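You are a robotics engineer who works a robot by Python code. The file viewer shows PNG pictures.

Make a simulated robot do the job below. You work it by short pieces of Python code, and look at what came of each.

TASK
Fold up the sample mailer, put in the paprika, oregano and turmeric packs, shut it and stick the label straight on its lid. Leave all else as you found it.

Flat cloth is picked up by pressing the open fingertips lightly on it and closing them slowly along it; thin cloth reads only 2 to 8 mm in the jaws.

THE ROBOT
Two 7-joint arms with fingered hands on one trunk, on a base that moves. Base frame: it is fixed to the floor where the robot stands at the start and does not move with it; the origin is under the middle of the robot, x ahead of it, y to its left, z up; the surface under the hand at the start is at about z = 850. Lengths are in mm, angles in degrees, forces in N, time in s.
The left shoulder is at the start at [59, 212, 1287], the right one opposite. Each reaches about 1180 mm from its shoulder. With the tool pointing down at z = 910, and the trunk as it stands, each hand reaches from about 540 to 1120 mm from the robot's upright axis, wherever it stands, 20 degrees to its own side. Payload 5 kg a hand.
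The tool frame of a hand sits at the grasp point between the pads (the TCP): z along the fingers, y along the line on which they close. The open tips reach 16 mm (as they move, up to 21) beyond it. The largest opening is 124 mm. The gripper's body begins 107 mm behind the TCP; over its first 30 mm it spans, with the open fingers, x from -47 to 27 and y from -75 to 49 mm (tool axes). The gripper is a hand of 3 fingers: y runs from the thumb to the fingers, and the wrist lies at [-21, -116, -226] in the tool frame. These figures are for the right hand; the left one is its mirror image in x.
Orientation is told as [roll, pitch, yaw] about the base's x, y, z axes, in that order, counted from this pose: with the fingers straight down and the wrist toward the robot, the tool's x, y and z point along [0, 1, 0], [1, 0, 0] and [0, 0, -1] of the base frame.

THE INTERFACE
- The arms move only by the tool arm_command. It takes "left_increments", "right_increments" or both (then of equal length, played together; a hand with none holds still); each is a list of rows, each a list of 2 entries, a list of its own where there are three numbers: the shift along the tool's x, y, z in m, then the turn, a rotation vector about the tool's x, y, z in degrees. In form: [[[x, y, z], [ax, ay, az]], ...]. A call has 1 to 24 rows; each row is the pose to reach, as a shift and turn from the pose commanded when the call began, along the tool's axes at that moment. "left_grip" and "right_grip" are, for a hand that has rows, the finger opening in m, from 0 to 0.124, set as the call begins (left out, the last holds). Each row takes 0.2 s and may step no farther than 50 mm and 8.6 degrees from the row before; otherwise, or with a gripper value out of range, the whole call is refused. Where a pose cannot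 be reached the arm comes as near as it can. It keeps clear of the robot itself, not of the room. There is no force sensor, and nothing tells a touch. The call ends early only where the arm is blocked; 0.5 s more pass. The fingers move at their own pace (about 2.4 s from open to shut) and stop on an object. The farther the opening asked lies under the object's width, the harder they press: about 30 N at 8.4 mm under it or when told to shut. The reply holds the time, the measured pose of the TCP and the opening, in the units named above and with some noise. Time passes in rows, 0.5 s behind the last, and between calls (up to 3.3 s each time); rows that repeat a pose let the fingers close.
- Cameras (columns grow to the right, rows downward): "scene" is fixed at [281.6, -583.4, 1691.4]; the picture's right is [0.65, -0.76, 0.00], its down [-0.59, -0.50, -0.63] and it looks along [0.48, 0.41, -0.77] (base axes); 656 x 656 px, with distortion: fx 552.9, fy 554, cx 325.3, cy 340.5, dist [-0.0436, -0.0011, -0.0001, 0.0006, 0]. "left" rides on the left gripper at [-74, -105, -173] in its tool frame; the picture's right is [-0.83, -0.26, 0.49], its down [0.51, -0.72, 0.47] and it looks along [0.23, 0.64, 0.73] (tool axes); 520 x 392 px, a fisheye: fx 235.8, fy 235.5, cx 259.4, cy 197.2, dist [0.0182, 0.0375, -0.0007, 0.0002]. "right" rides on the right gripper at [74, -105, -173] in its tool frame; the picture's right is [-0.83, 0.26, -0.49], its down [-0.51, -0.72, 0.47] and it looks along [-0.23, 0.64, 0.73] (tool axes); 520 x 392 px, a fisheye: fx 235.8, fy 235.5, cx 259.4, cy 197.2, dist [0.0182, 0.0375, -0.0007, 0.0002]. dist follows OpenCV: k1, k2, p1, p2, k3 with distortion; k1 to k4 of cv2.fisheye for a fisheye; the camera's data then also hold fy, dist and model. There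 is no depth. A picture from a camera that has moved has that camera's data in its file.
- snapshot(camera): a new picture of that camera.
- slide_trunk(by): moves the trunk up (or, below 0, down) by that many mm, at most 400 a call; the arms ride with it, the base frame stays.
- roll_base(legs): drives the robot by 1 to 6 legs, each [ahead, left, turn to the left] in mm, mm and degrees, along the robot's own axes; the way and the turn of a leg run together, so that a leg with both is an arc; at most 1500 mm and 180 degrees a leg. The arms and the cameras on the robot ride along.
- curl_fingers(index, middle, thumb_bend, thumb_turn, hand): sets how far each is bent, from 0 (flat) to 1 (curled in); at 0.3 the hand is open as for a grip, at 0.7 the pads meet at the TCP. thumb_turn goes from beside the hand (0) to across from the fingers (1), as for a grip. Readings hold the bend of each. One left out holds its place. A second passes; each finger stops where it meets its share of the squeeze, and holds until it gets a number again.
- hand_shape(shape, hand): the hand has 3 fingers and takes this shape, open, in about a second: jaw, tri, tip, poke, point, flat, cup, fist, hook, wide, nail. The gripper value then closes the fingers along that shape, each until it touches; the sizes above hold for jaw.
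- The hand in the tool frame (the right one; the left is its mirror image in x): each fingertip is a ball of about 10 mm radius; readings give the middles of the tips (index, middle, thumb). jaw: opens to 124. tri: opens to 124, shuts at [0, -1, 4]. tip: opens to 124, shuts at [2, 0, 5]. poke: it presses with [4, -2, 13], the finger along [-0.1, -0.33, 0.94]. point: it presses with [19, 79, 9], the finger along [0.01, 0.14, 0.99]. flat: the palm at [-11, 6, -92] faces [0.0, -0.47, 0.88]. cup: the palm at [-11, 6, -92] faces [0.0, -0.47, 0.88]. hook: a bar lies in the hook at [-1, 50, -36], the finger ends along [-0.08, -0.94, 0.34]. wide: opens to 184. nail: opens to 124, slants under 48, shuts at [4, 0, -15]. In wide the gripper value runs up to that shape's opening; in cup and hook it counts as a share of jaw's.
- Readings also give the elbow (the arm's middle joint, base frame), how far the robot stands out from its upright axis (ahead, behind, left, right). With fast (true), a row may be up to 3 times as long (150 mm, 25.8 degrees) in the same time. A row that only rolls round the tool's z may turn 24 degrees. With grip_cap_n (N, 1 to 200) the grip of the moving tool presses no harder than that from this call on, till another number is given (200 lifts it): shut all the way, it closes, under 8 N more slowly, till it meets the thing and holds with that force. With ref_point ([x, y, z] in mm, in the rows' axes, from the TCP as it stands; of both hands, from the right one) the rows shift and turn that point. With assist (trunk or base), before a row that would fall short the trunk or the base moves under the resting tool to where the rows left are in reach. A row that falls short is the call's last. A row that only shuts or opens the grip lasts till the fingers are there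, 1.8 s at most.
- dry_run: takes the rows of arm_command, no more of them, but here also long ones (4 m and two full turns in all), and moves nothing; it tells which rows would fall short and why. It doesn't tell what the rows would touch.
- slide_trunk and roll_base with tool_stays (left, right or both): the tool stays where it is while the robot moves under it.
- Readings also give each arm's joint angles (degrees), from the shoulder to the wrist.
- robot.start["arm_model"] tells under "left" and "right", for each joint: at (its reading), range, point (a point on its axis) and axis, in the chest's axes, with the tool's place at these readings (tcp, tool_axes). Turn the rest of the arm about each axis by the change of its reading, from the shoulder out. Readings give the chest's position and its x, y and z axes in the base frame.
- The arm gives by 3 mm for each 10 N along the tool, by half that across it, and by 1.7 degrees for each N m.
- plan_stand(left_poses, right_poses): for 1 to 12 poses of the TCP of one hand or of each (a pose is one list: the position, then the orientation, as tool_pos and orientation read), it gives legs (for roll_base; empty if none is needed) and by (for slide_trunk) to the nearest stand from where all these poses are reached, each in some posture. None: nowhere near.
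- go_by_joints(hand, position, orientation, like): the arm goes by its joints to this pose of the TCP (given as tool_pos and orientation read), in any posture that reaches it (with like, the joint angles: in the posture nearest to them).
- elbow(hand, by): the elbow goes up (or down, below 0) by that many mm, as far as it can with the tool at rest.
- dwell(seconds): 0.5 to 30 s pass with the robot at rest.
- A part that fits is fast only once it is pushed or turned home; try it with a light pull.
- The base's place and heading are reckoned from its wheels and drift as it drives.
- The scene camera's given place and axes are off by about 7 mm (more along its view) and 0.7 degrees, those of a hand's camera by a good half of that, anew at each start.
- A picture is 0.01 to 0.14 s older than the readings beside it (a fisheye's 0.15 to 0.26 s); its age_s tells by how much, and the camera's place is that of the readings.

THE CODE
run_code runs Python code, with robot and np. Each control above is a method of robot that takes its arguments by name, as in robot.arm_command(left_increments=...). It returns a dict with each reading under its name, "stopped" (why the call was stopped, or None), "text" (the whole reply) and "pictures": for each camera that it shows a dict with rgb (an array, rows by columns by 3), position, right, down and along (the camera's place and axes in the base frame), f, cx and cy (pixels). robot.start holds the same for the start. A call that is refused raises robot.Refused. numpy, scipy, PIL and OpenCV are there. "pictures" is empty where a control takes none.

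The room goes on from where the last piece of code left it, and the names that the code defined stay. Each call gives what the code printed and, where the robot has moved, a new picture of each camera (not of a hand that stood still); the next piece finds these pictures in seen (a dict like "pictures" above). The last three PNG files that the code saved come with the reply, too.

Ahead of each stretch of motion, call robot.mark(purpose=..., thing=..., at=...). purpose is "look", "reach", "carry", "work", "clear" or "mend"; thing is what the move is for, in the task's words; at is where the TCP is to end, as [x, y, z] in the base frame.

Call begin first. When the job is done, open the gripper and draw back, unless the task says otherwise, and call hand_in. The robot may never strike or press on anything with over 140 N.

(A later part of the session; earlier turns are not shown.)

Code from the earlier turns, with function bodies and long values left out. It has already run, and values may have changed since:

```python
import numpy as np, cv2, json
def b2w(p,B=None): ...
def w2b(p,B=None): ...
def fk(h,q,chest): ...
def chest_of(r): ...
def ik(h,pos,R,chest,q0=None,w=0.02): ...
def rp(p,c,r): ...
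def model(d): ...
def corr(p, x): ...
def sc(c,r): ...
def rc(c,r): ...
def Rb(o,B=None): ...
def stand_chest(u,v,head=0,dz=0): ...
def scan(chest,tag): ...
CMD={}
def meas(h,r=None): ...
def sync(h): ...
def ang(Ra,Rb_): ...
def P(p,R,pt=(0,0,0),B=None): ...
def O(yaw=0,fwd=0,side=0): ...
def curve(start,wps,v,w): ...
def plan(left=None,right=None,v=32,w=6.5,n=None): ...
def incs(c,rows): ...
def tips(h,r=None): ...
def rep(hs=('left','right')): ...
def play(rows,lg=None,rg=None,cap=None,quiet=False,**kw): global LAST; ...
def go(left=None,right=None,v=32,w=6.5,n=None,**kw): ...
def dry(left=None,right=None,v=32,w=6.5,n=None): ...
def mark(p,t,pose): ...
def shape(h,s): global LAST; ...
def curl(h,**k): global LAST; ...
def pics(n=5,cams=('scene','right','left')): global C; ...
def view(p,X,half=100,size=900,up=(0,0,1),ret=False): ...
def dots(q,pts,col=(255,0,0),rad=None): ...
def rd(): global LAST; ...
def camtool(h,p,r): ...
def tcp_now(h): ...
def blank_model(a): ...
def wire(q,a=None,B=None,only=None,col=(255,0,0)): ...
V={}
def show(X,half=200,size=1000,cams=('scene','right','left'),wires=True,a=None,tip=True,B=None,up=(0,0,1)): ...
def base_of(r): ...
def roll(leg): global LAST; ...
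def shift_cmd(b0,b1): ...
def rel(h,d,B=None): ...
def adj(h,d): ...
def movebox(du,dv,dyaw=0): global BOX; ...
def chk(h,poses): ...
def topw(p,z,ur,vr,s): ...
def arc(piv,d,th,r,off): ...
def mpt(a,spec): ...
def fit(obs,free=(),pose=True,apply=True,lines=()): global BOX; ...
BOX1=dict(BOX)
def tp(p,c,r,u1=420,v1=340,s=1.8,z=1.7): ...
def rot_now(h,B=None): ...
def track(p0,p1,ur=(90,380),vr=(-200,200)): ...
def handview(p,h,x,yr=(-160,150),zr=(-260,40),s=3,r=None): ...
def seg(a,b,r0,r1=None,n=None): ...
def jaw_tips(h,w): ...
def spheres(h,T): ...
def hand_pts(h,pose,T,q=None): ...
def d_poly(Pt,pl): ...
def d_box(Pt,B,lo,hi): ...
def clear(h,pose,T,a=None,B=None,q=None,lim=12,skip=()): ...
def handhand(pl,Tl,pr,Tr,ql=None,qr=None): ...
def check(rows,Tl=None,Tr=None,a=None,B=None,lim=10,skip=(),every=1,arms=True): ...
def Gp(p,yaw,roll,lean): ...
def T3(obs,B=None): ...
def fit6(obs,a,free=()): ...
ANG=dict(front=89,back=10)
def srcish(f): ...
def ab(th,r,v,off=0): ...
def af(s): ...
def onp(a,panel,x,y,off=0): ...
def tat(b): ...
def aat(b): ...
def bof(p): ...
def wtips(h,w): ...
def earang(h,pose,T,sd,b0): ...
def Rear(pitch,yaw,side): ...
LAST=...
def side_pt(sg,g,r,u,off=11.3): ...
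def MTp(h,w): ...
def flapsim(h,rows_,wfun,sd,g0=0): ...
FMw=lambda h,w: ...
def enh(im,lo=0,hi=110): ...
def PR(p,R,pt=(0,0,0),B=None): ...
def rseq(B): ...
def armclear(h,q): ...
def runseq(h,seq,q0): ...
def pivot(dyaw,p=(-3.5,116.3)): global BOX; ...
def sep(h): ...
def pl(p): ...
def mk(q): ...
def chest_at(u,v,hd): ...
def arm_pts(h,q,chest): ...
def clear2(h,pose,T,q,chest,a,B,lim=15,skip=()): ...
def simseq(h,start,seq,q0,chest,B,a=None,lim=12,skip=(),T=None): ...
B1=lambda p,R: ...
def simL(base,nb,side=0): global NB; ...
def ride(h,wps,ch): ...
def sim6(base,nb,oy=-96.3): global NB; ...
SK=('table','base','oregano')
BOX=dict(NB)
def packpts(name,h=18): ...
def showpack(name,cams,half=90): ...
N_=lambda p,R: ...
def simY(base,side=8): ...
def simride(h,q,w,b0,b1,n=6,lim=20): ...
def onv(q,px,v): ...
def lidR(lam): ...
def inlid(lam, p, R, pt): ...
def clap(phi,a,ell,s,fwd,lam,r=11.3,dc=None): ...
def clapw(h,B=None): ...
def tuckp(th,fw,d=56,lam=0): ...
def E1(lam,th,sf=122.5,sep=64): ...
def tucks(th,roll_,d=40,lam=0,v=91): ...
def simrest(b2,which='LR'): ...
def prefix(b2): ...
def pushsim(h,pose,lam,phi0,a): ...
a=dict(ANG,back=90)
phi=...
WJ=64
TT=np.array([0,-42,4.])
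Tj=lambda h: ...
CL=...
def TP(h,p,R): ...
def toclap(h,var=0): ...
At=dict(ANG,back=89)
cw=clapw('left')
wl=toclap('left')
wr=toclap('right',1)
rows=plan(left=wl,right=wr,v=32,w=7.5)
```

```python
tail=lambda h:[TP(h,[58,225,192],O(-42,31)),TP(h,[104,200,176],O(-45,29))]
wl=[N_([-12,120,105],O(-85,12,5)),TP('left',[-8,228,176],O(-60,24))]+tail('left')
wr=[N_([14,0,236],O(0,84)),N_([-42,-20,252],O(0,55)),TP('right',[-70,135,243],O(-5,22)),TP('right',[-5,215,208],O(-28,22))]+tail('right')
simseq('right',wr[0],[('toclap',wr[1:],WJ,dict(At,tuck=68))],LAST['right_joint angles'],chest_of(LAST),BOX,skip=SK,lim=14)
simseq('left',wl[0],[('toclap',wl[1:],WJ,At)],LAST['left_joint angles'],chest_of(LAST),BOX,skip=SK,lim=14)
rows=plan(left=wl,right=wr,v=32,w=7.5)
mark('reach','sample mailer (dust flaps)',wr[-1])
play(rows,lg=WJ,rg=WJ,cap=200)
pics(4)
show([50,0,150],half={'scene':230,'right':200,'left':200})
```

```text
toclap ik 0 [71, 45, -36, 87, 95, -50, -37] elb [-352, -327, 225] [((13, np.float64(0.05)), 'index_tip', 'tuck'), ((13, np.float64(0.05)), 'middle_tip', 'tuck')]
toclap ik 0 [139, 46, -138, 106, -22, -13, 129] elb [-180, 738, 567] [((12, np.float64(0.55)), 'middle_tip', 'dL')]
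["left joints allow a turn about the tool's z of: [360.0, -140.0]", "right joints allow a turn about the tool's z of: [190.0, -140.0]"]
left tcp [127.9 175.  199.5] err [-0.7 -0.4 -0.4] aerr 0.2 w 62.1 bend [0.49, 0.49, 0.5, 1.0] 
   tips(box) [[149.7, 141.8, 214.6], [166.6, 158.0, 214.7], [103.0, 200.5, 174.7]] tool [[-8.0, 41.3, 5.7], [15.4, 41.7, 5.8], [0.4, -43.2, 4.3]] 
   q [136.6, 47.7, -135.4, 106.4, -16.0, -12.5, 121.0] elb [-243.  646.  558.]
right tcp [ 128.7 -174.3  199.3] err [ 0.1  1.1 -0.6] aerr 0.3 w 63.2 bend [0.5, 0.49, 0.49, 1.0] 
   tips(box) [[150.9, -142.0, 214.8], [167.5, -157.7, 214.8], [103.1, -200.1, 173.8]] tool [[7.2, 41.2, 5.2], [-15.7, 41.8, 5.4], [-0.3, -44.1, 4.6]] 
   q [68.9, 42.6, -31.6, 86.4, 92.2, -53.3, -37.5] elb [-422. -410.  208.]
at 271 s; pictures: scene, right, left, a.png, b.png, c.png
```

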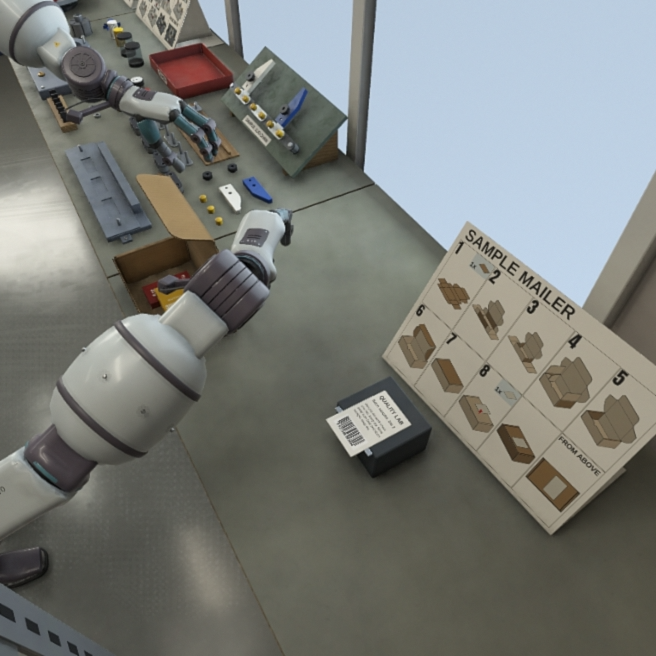

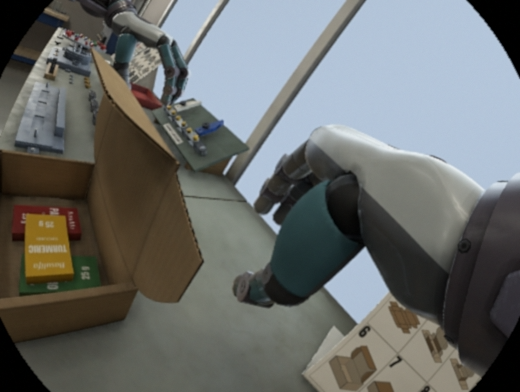

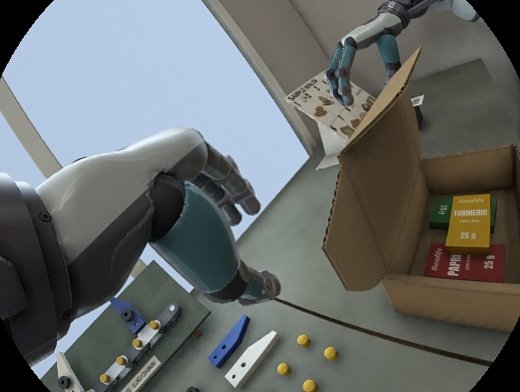

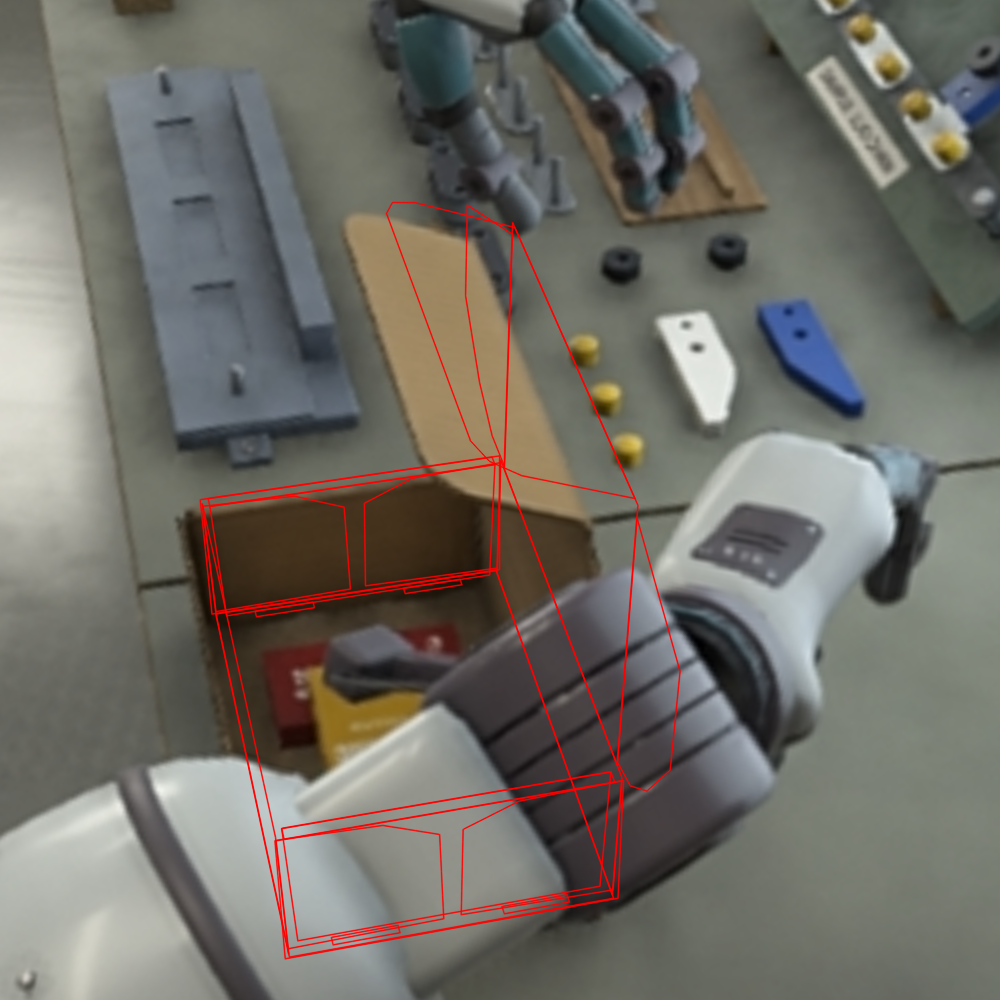

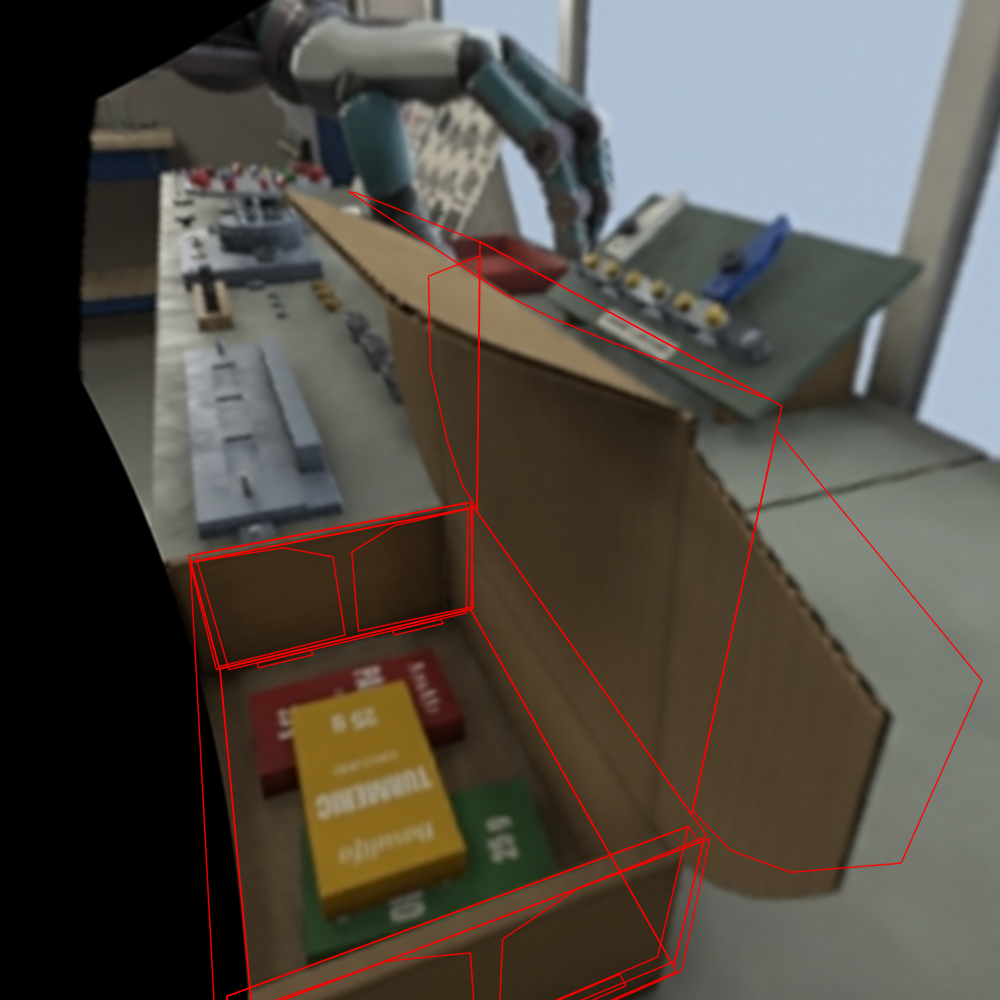

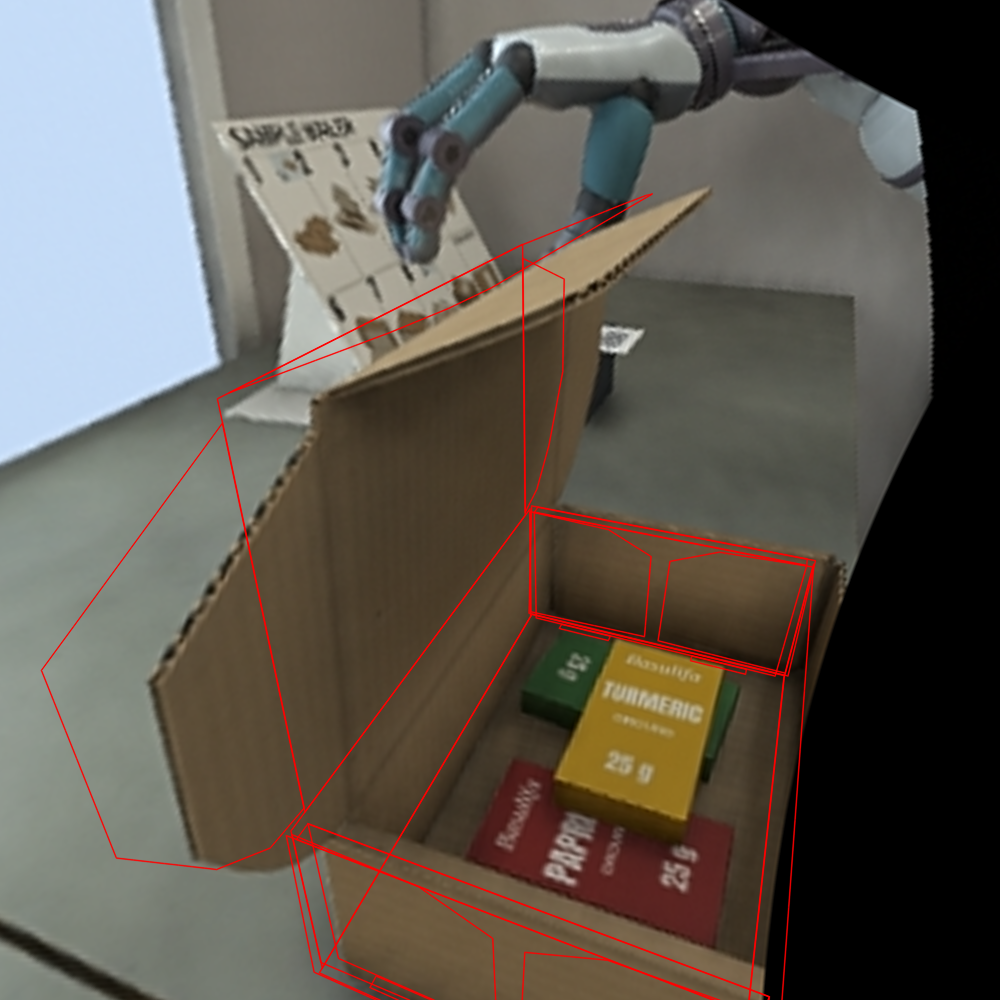

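```python
M=blank_model(ANG); print({k:M[k].round().tolist() for k in ('lid','tuck','oL','oR','dR')})
obs=[(V['scene'],(190,510),('oL',1)),(V['right'],(172,562),('oL',1)),(V['right'],(892,717),('dR',4)),(V['right'],(838,890),('dR',3)),
(V['left'],(830,556),('oR',2)),(V['left'],(560,506),('oR',1)),(V['left'],(152,682),('dL',4)),(V['left'],(190,855),('dL',3)),(V['left'],(328,864),('oL',2)),(V['left'],(345,982),('oL',3)),
(V['scene'],(587,523),('tuck',7)),(V['right'],(684,412),('tuck',7)),(V['left'],(322,397),('tuck',0)),(V['scene'],(468,238),('tuck',0))]
fit(obs,free=('lid','dL','dR'))
print(w2b(BOX['c'],BOX1).round(1),BOX['yaw']-BOX1['yaw'])
show([50,0,150],half={'scene':230,'right':200,'left':200})
```

```text
{'lid': [[78.0, 109.0, 78.0], [82.0, 109.0, 228.0], [82.0, -109.0, 228.0], [78.0, -109.0, 78.0]], 'tuck': [[82.0, 104.0, 228.0], [34.0, 104.0, 249.0], [22.0, 99.0, 254.0], [17.0, 87.0, 256.0], [17.0, -87.0, 256.0], [22.0, -99.0, 254.0], [34.0, -104.0, 249.0], [82.0, -104.0, 228.0]], 'oL': [[-78.0, 120.0, 1.0], [-78.0, 120.0, 79.0], [78.0, 120.0, 79.0], [78.0, 120.0, 1.0]], 'oR': [[78.0, -120.0, 1.0], [78.0, -120.0, 79.0], [-78.0, -120.0, 79.0], [-78.0, -120.0, 1.0]], 'dR': [[78.0, -109.0, 80.0], [78.0, -129.0, 85.0], [79.0, -151.0, 104.0], [80.0, -176.0, 142.0], [81.0, -176.0, 197.0], [82.0, -109.0, 221.0]]}
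move [-10.8  -3.6   0.1] {'lid': np.float64(5.1), 'dL': np.float64(5.7), 'dR': np.float64(2.5)} res [5.7 3.2 2.2 3.2 4.1 5.7 2.  3.4 8.6 2.7 5.1 3.3 1.5 0.7] []
[57.7 98.5  0. ] 0.6677716047549147
at 271 s; pictures: a.png, b.png, c.png
```

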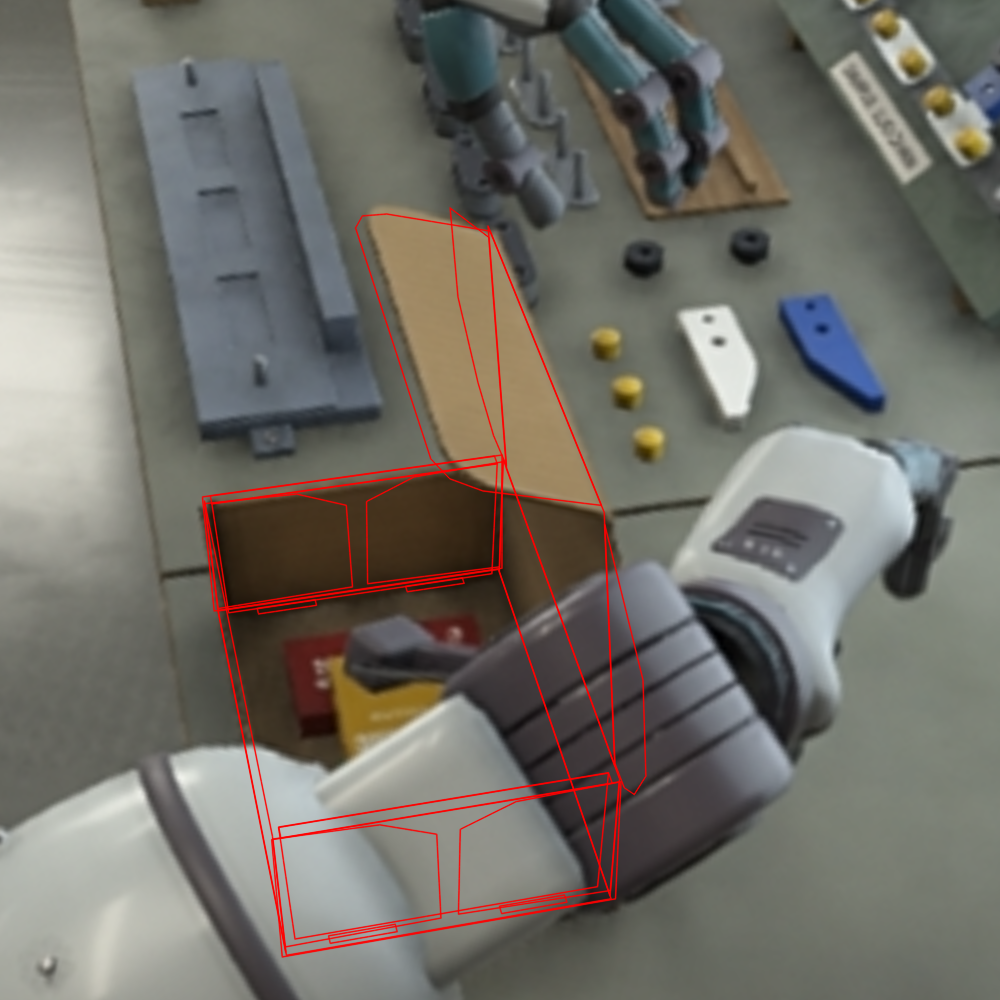

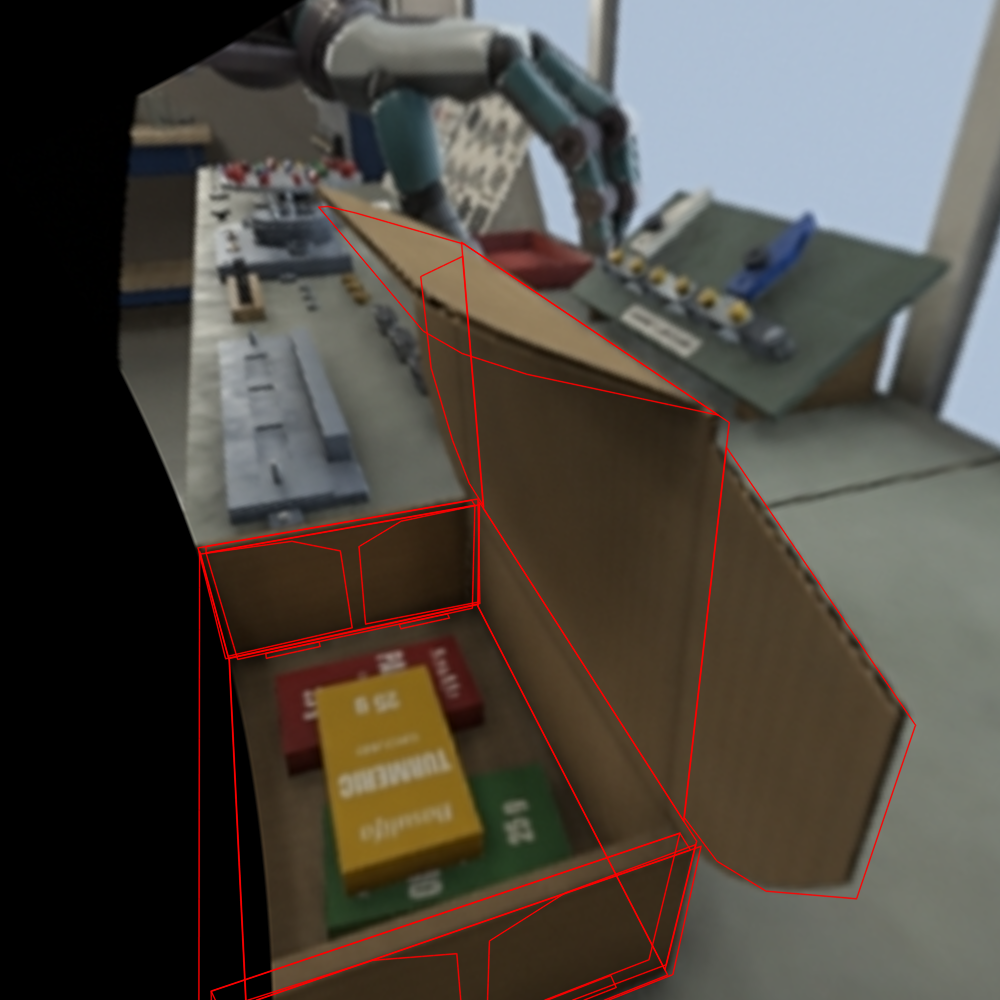

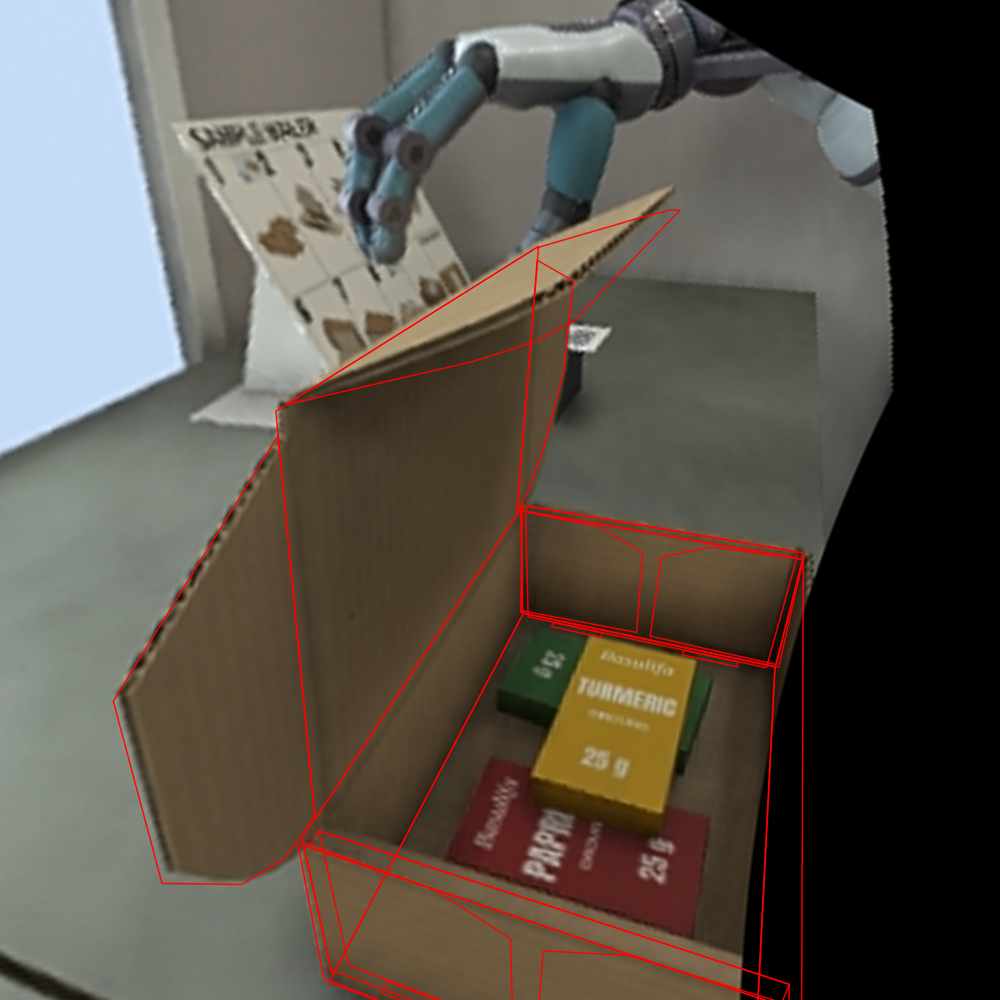

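```python
ANG.update(tuck=61)
CL=[(0,42,14,90,32,0,None),(6,38,15,90,32,6,None),(20,28,16,90,32,7,None),(40,25,17,90,32,7,None),(58,27,18,90,32,7,None),(78,34,0,91,30,7,45),(97,38,0,92,28,8,41),(97,40,0,94,24,31,40),(97,42,0,96,20,54,40)]
cl,cr=clapw('left'),clapw('right')
phi=0; a=dict(ANG,back=90)
for i in range(7):
    phi,ct,c=pushsim('left',cl[i],CL[i][5],max(0,phi-3),a); print(CL[i][0],phi,ct,w2b(cl[i][0]+cl[i][1]@TT).round(),c)
wl=[p+(14,) for p in cl[:5]]; wr=[p+(14,) for p in cr[:5]]
rows=plan(left=wl,right=wr,v=14,w=6)
print(len(rows['left']))
mark('work','sample mailer (fold the dust flaps in)',cr[4])
play(rows)
pics(3)
ANG.update(dL=60,dR=60,lid=8)
show([40,0,140],half={'scene':230,'right':200,'left':200})
```

```text
0 5 (np.int64(13), np.float64(0.3)) [ 94. 176. 167.] []
6 11 (np.int64(13), np.float64(0.3)) [ 78. 176. 168.] []
20 25 (np.int64(13), np.float64(0.6)) [ 61. 175. 166.] []
40 44 (np.int64(13), np.float64(0.4)) [ 42. 164. 164.] []
58 62 (np.int64(13), np.float64(0.8)) [ 29. 147. 162.] []
78 80 (np.int64(19), np.float64(0.2)) [ 24. 129. 163.] [(3, 'index_tip', 'lid'), (4, 'index', 'lid'), (4, 'index', 'tuck')]
97 99 (np.int64(19), np.float64(0.1)) [ 22. 115. 163.] [(0, 'index_tip', 'lid'), (1, 'index', 'lid'), (1, 'index', 'tuck')]
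9
["left joints allow a turn about the tool's z of: [320.0, -100.0]", "right joints allow a turn about the tool's z of: [140.0, -200.0]"]
left tcp [ 54.9 132.8 189.3] err [-0.8  1.4 -2. ] aerr 0.3 w 63.9 bend [0.49, 0.49, 0.5, 0.99] 
   tips(box) [[82.9, 108.4, 209.8], [93.8, 129.0, 211.2], [26.6, 147.8, 160.2]] tool [[-8.0, 41.3, 5.7], [15.4, 41.7, 5.8], [-1.1, -43.1, 3.3]] 
   q [122.5, 48.8, -121.4, 125.7, -6.3, -55.6, 104.8] elb [-216.  649.  474.]
right tcp [  56.8 -132.8  191.1] err [ 1.  -1.4 -0.2] aerr 0.4 w 63.2 bend [0.5, 0.49, 0.5, 0.99] 
   tips(box) [[84.5, -109.2, 212.2], [95.5, -129.3, 213.7], [28.8, -146.4, 162.0]] tool [[7.2, 41.2, 5.2], [-15.7, 41.8, 5.4], [2.2, -42.4, 3.4]] 
   q [49.2, 47.9, -24.7, 113.8, 53.7, -35.7, 0.8] elb [-523. -427.  153.]
at 273 s; pictures: scene, right, left, a.png, b.png, c.png
```

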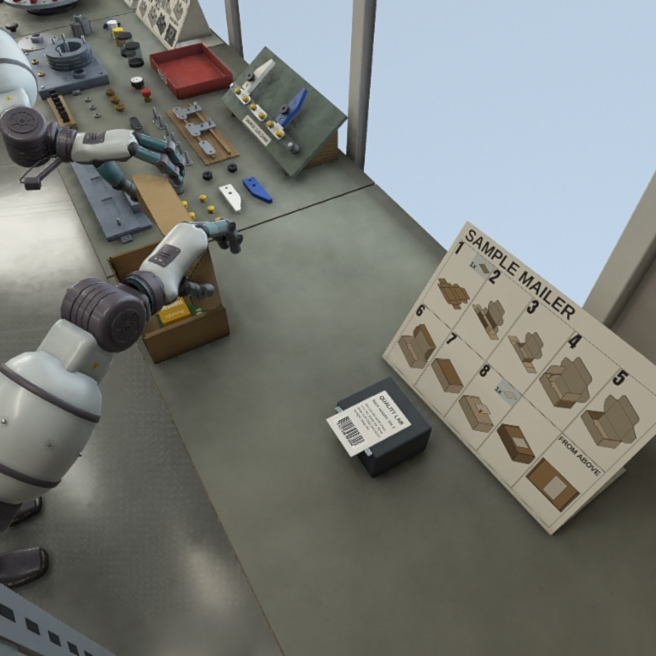

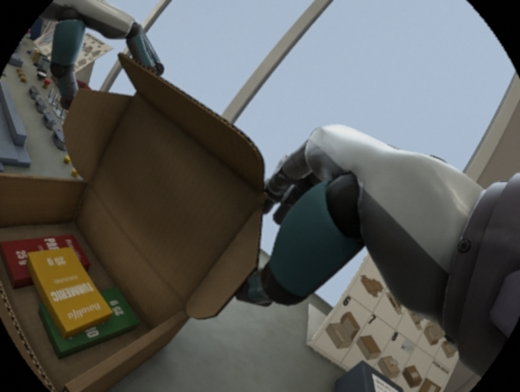

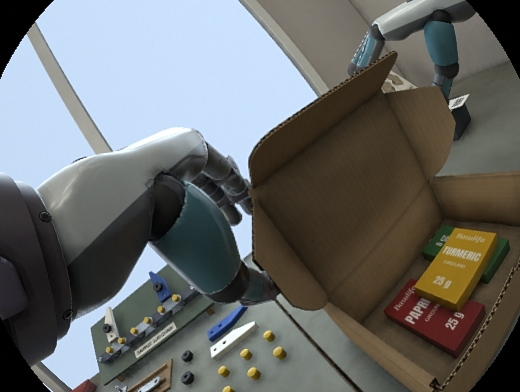

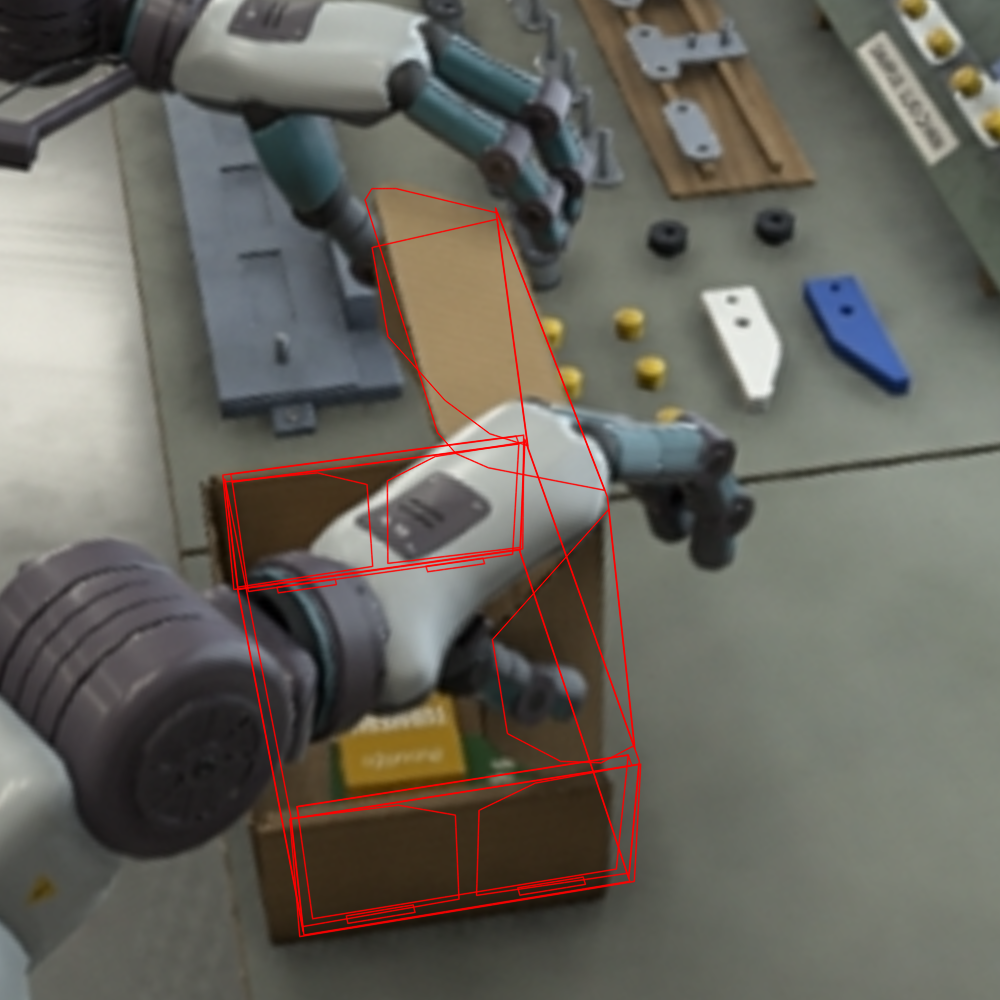

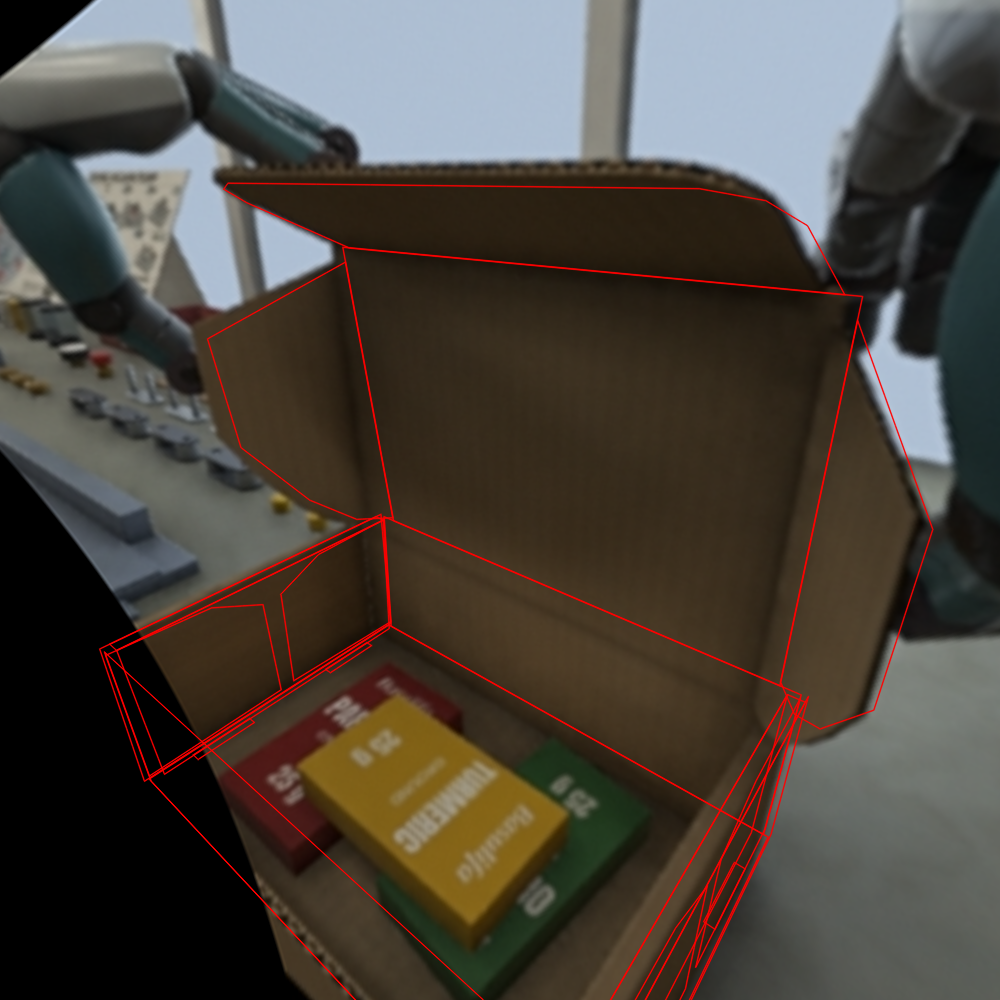

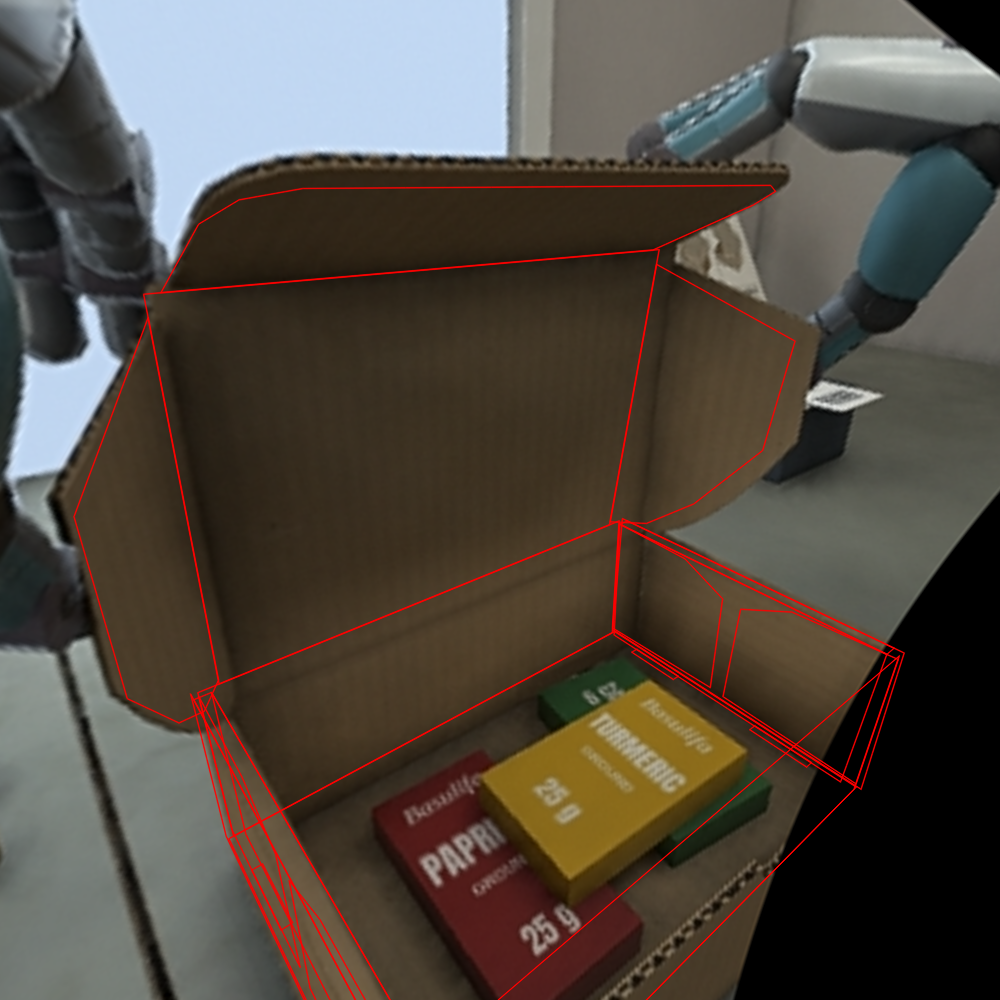

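```python
obs=[(V['scene'],(272,945),('oR',3)),(V['scene'],(608,897),('oR',0)),(V['scene'],(252,826),('oR',2)),(V['scene'],(208,480),('oL',1)),
(V['right'],(333,249),('lid',1)),(V['right'],(195,328),('dL',4)),(V['right'],(922,522),('dR',4)),(V['right'],(360,518),('oL',2)),(V['right'],(215,438),('dL',3)),
(V['left'],(673,247),('lid',2)),(V['left'],(820,325),('dR',4)),(V['left'],(797,443),('dR',3)),(V['left'],(52,495),('dL',4)),(V['left'],(648,528),('oR',1))]
fit(obs,free=('lid','dL','dR'))
print(w2b(BOX['c'],BOX1).round(1),BOX['yaw']-BOX1['yaw']); rep()
show([40,0,140],half={'scene':230,'right':200,'left':200})
```

```text
move [-14.7  -2.   -0.4] {'lid': np.float64(4.2), 'dL': np.float64(54.5), 'dR': np.float64(61.6)} res [2.9 3.8 0.9 6.3 2.9 0.3 2.2 4.4 4.1 0.5 3.9 4.9 2.1 1.6] []
[43.1 96.3  0. ] 0.2592587681973164
left tcp [ 68.6 135.4 189.3] err [-0.8  1.4 -2. ] aerr 0.3 w 63.9 bend [0.49, 0.49, 0.5, 0.99] 
   tips(box) [[96.8, 111.1, 209.8], [107.5, 131.8, 211.2], [40.2, 150.1, 160.2]] tool [[-8.0, 41.3, 5.7], [15.4, 41.7, 5.8], [-1.1, -43.1, 3.3]] 
   q [122.5, 48.8, -121.4, 125.7, -6.3, -55.6, 104.8] elb [-206.  650.  474.]
right tcp [  72.3 -130.3  191.1] err [ 1.  -1.3 -0.2] aerr 0.4 w 63.2 bend [0.5, 0.49, 0.5, 0.99] 
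   tips(box) [[100.0, -106.5, 212.2], [111.0, -126.4, 213.7], [44.5, -144.1, 162.0]] tool [[7.2, 41.2, 5.2], [-15.7, 41.8, 5.4], [2.2, -42.4, 3.4]] 
   q [49.2, 47.9, -24.7, 113.8, 53.7, -35.7, 0.8] elb [-505. -429.  153.]
at 273 s; pictures: a.png, b.png, c.png
```

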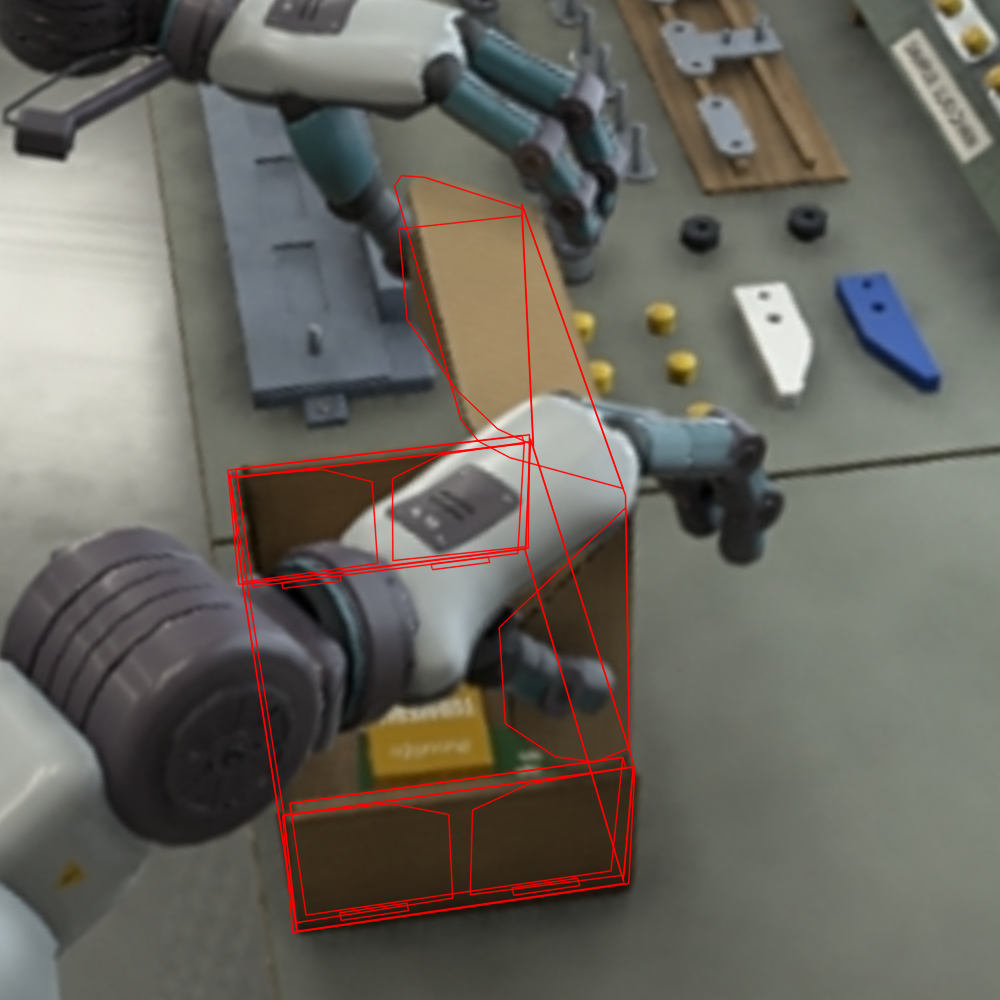

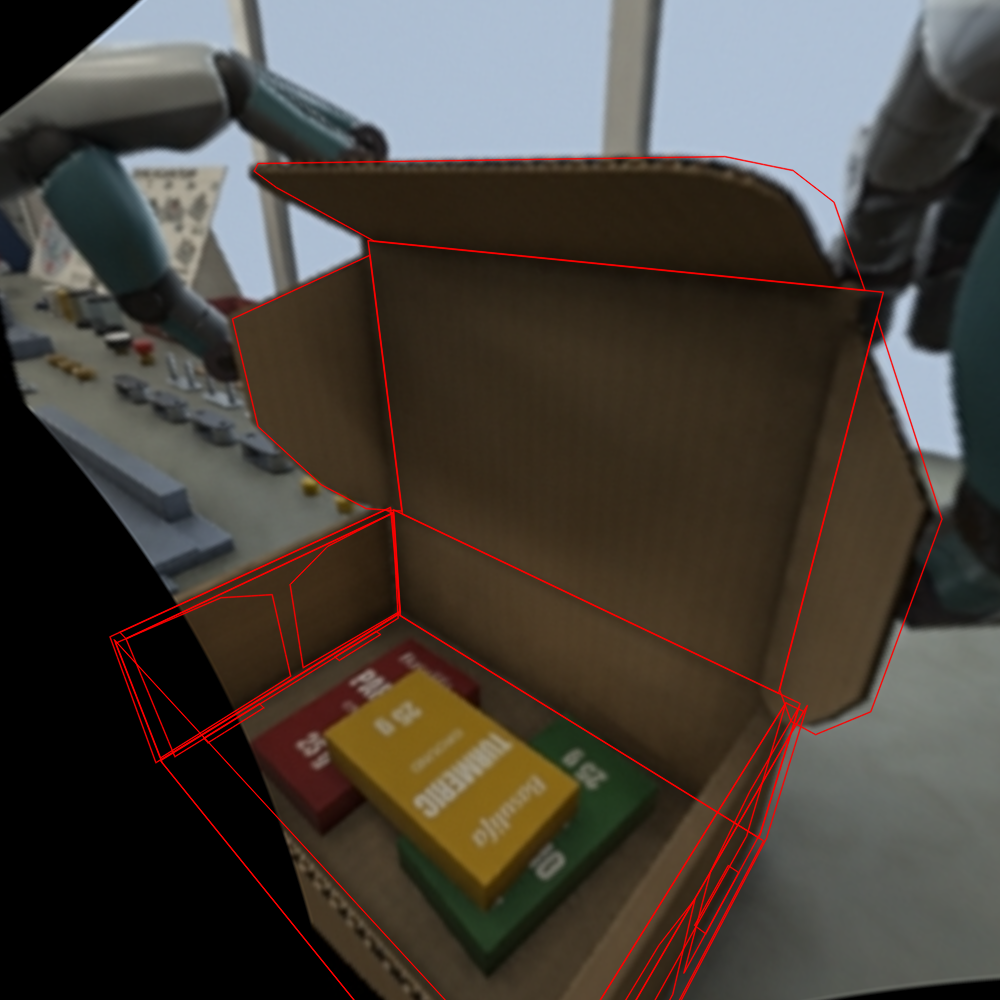

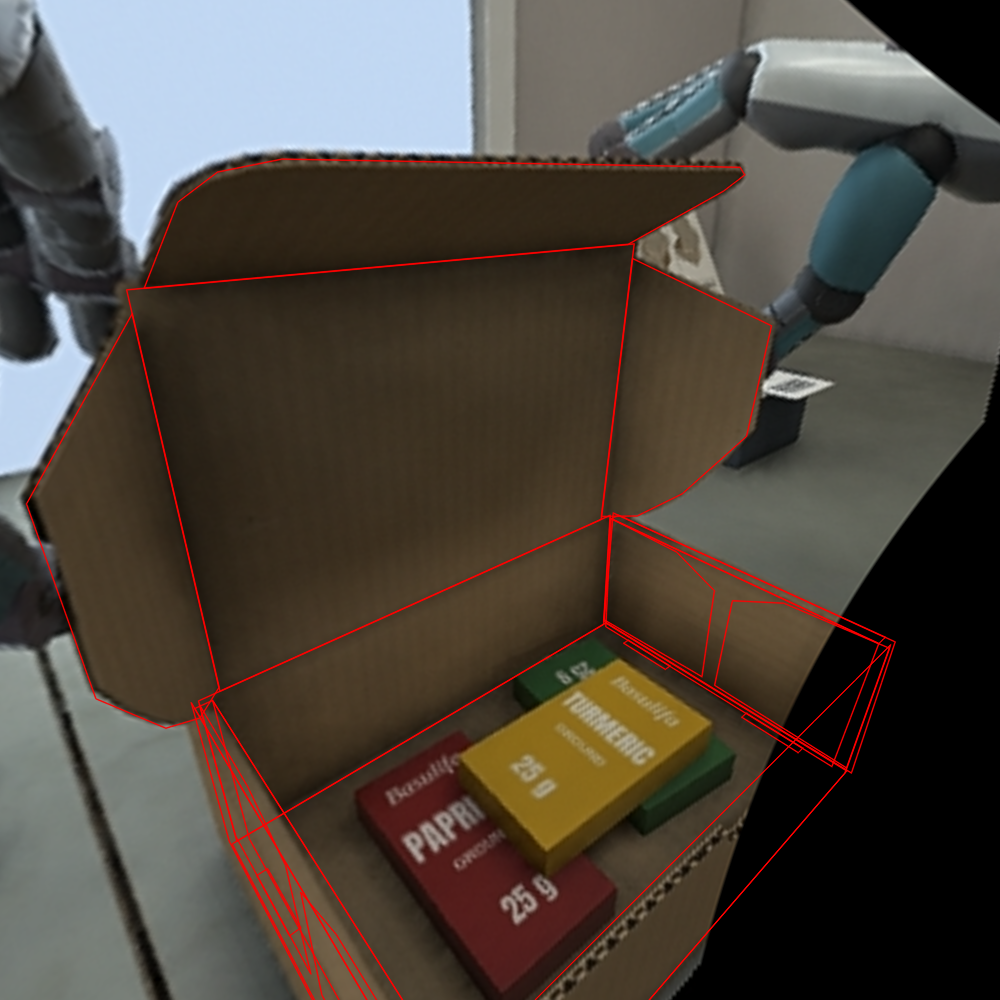

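```python
B8=dict(c=b2w([6,0,0]),yaw=BOX['yaw'])
CL[5]=(78,33,0,90,30,4,40); CL[6]=(97,38,0,92,28,4,41)
cl,cr=clapw('left',B8),clapw('right',B8)
print([w2b(p[0]+p[1]@TT).round() for p in cl[5:7]])
rows=plan(left=cl[5:7],right=cr[5:7],n=4)
mark('work','sample mailer (fold the dust flaps in)',cr[6])
play(rows)
pics(3)
ANG.update(dL=97,dR=97,lid=5)
show([40,0,140],half={'scene':230,'right':200,'left':200})
```

```text
[array([ 39., 128., 165.]), array([ 34., 115., 166.])]
["left joints allow a turn about the tool's z of: [320.0, -120.0]", "right joints allow a turn about the tool's z of: [110.0, -180.0]"]
left tcp [ 59.2  94.4 188.1] err [-0.4  0.9 -3.2] aerr 0.2 w 65.7 bend [0.49, 0.49, 0.49, 1.0] 
   tips(box) [[83.6, 64.0, 204.8], [98.7, 82.2, 205.5], [32.1, 118.7, 161.8]] tool [[-8.2, 41.3, 5.0], [15.4, 41.7, 5.8], [1.2, -44.7, 3.7]] 
   q [126.8, 45.6, -123.4, 122.1, 1.7, -41.0, 100.4] elb [-197.  628.  506.]
right tcp [ 59.7 -93.9 189.4] err [ 0.1 -0.3 -1.9] aerr 0.3 w 65.1 bend [0.5, 0.49, 0.48, 1.0] 
   tips(box) [[84.7, -64.2, 205.8], [99.3, -81.8, 207.0], [32.2, -118.6, 162.7]] tool [[7.2, 41.2, 5.2], [-15.7, 41.8, 5.4], [-1.2, -45.4, 3.9]] 
   q [57.0, 48.9, -31.6, 111.7, 68.2, -42.5, -9.4] elb [-472. -435.  183.]
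at 275 s; pictures: scene, right, left, a.png, b.png, c.png
```

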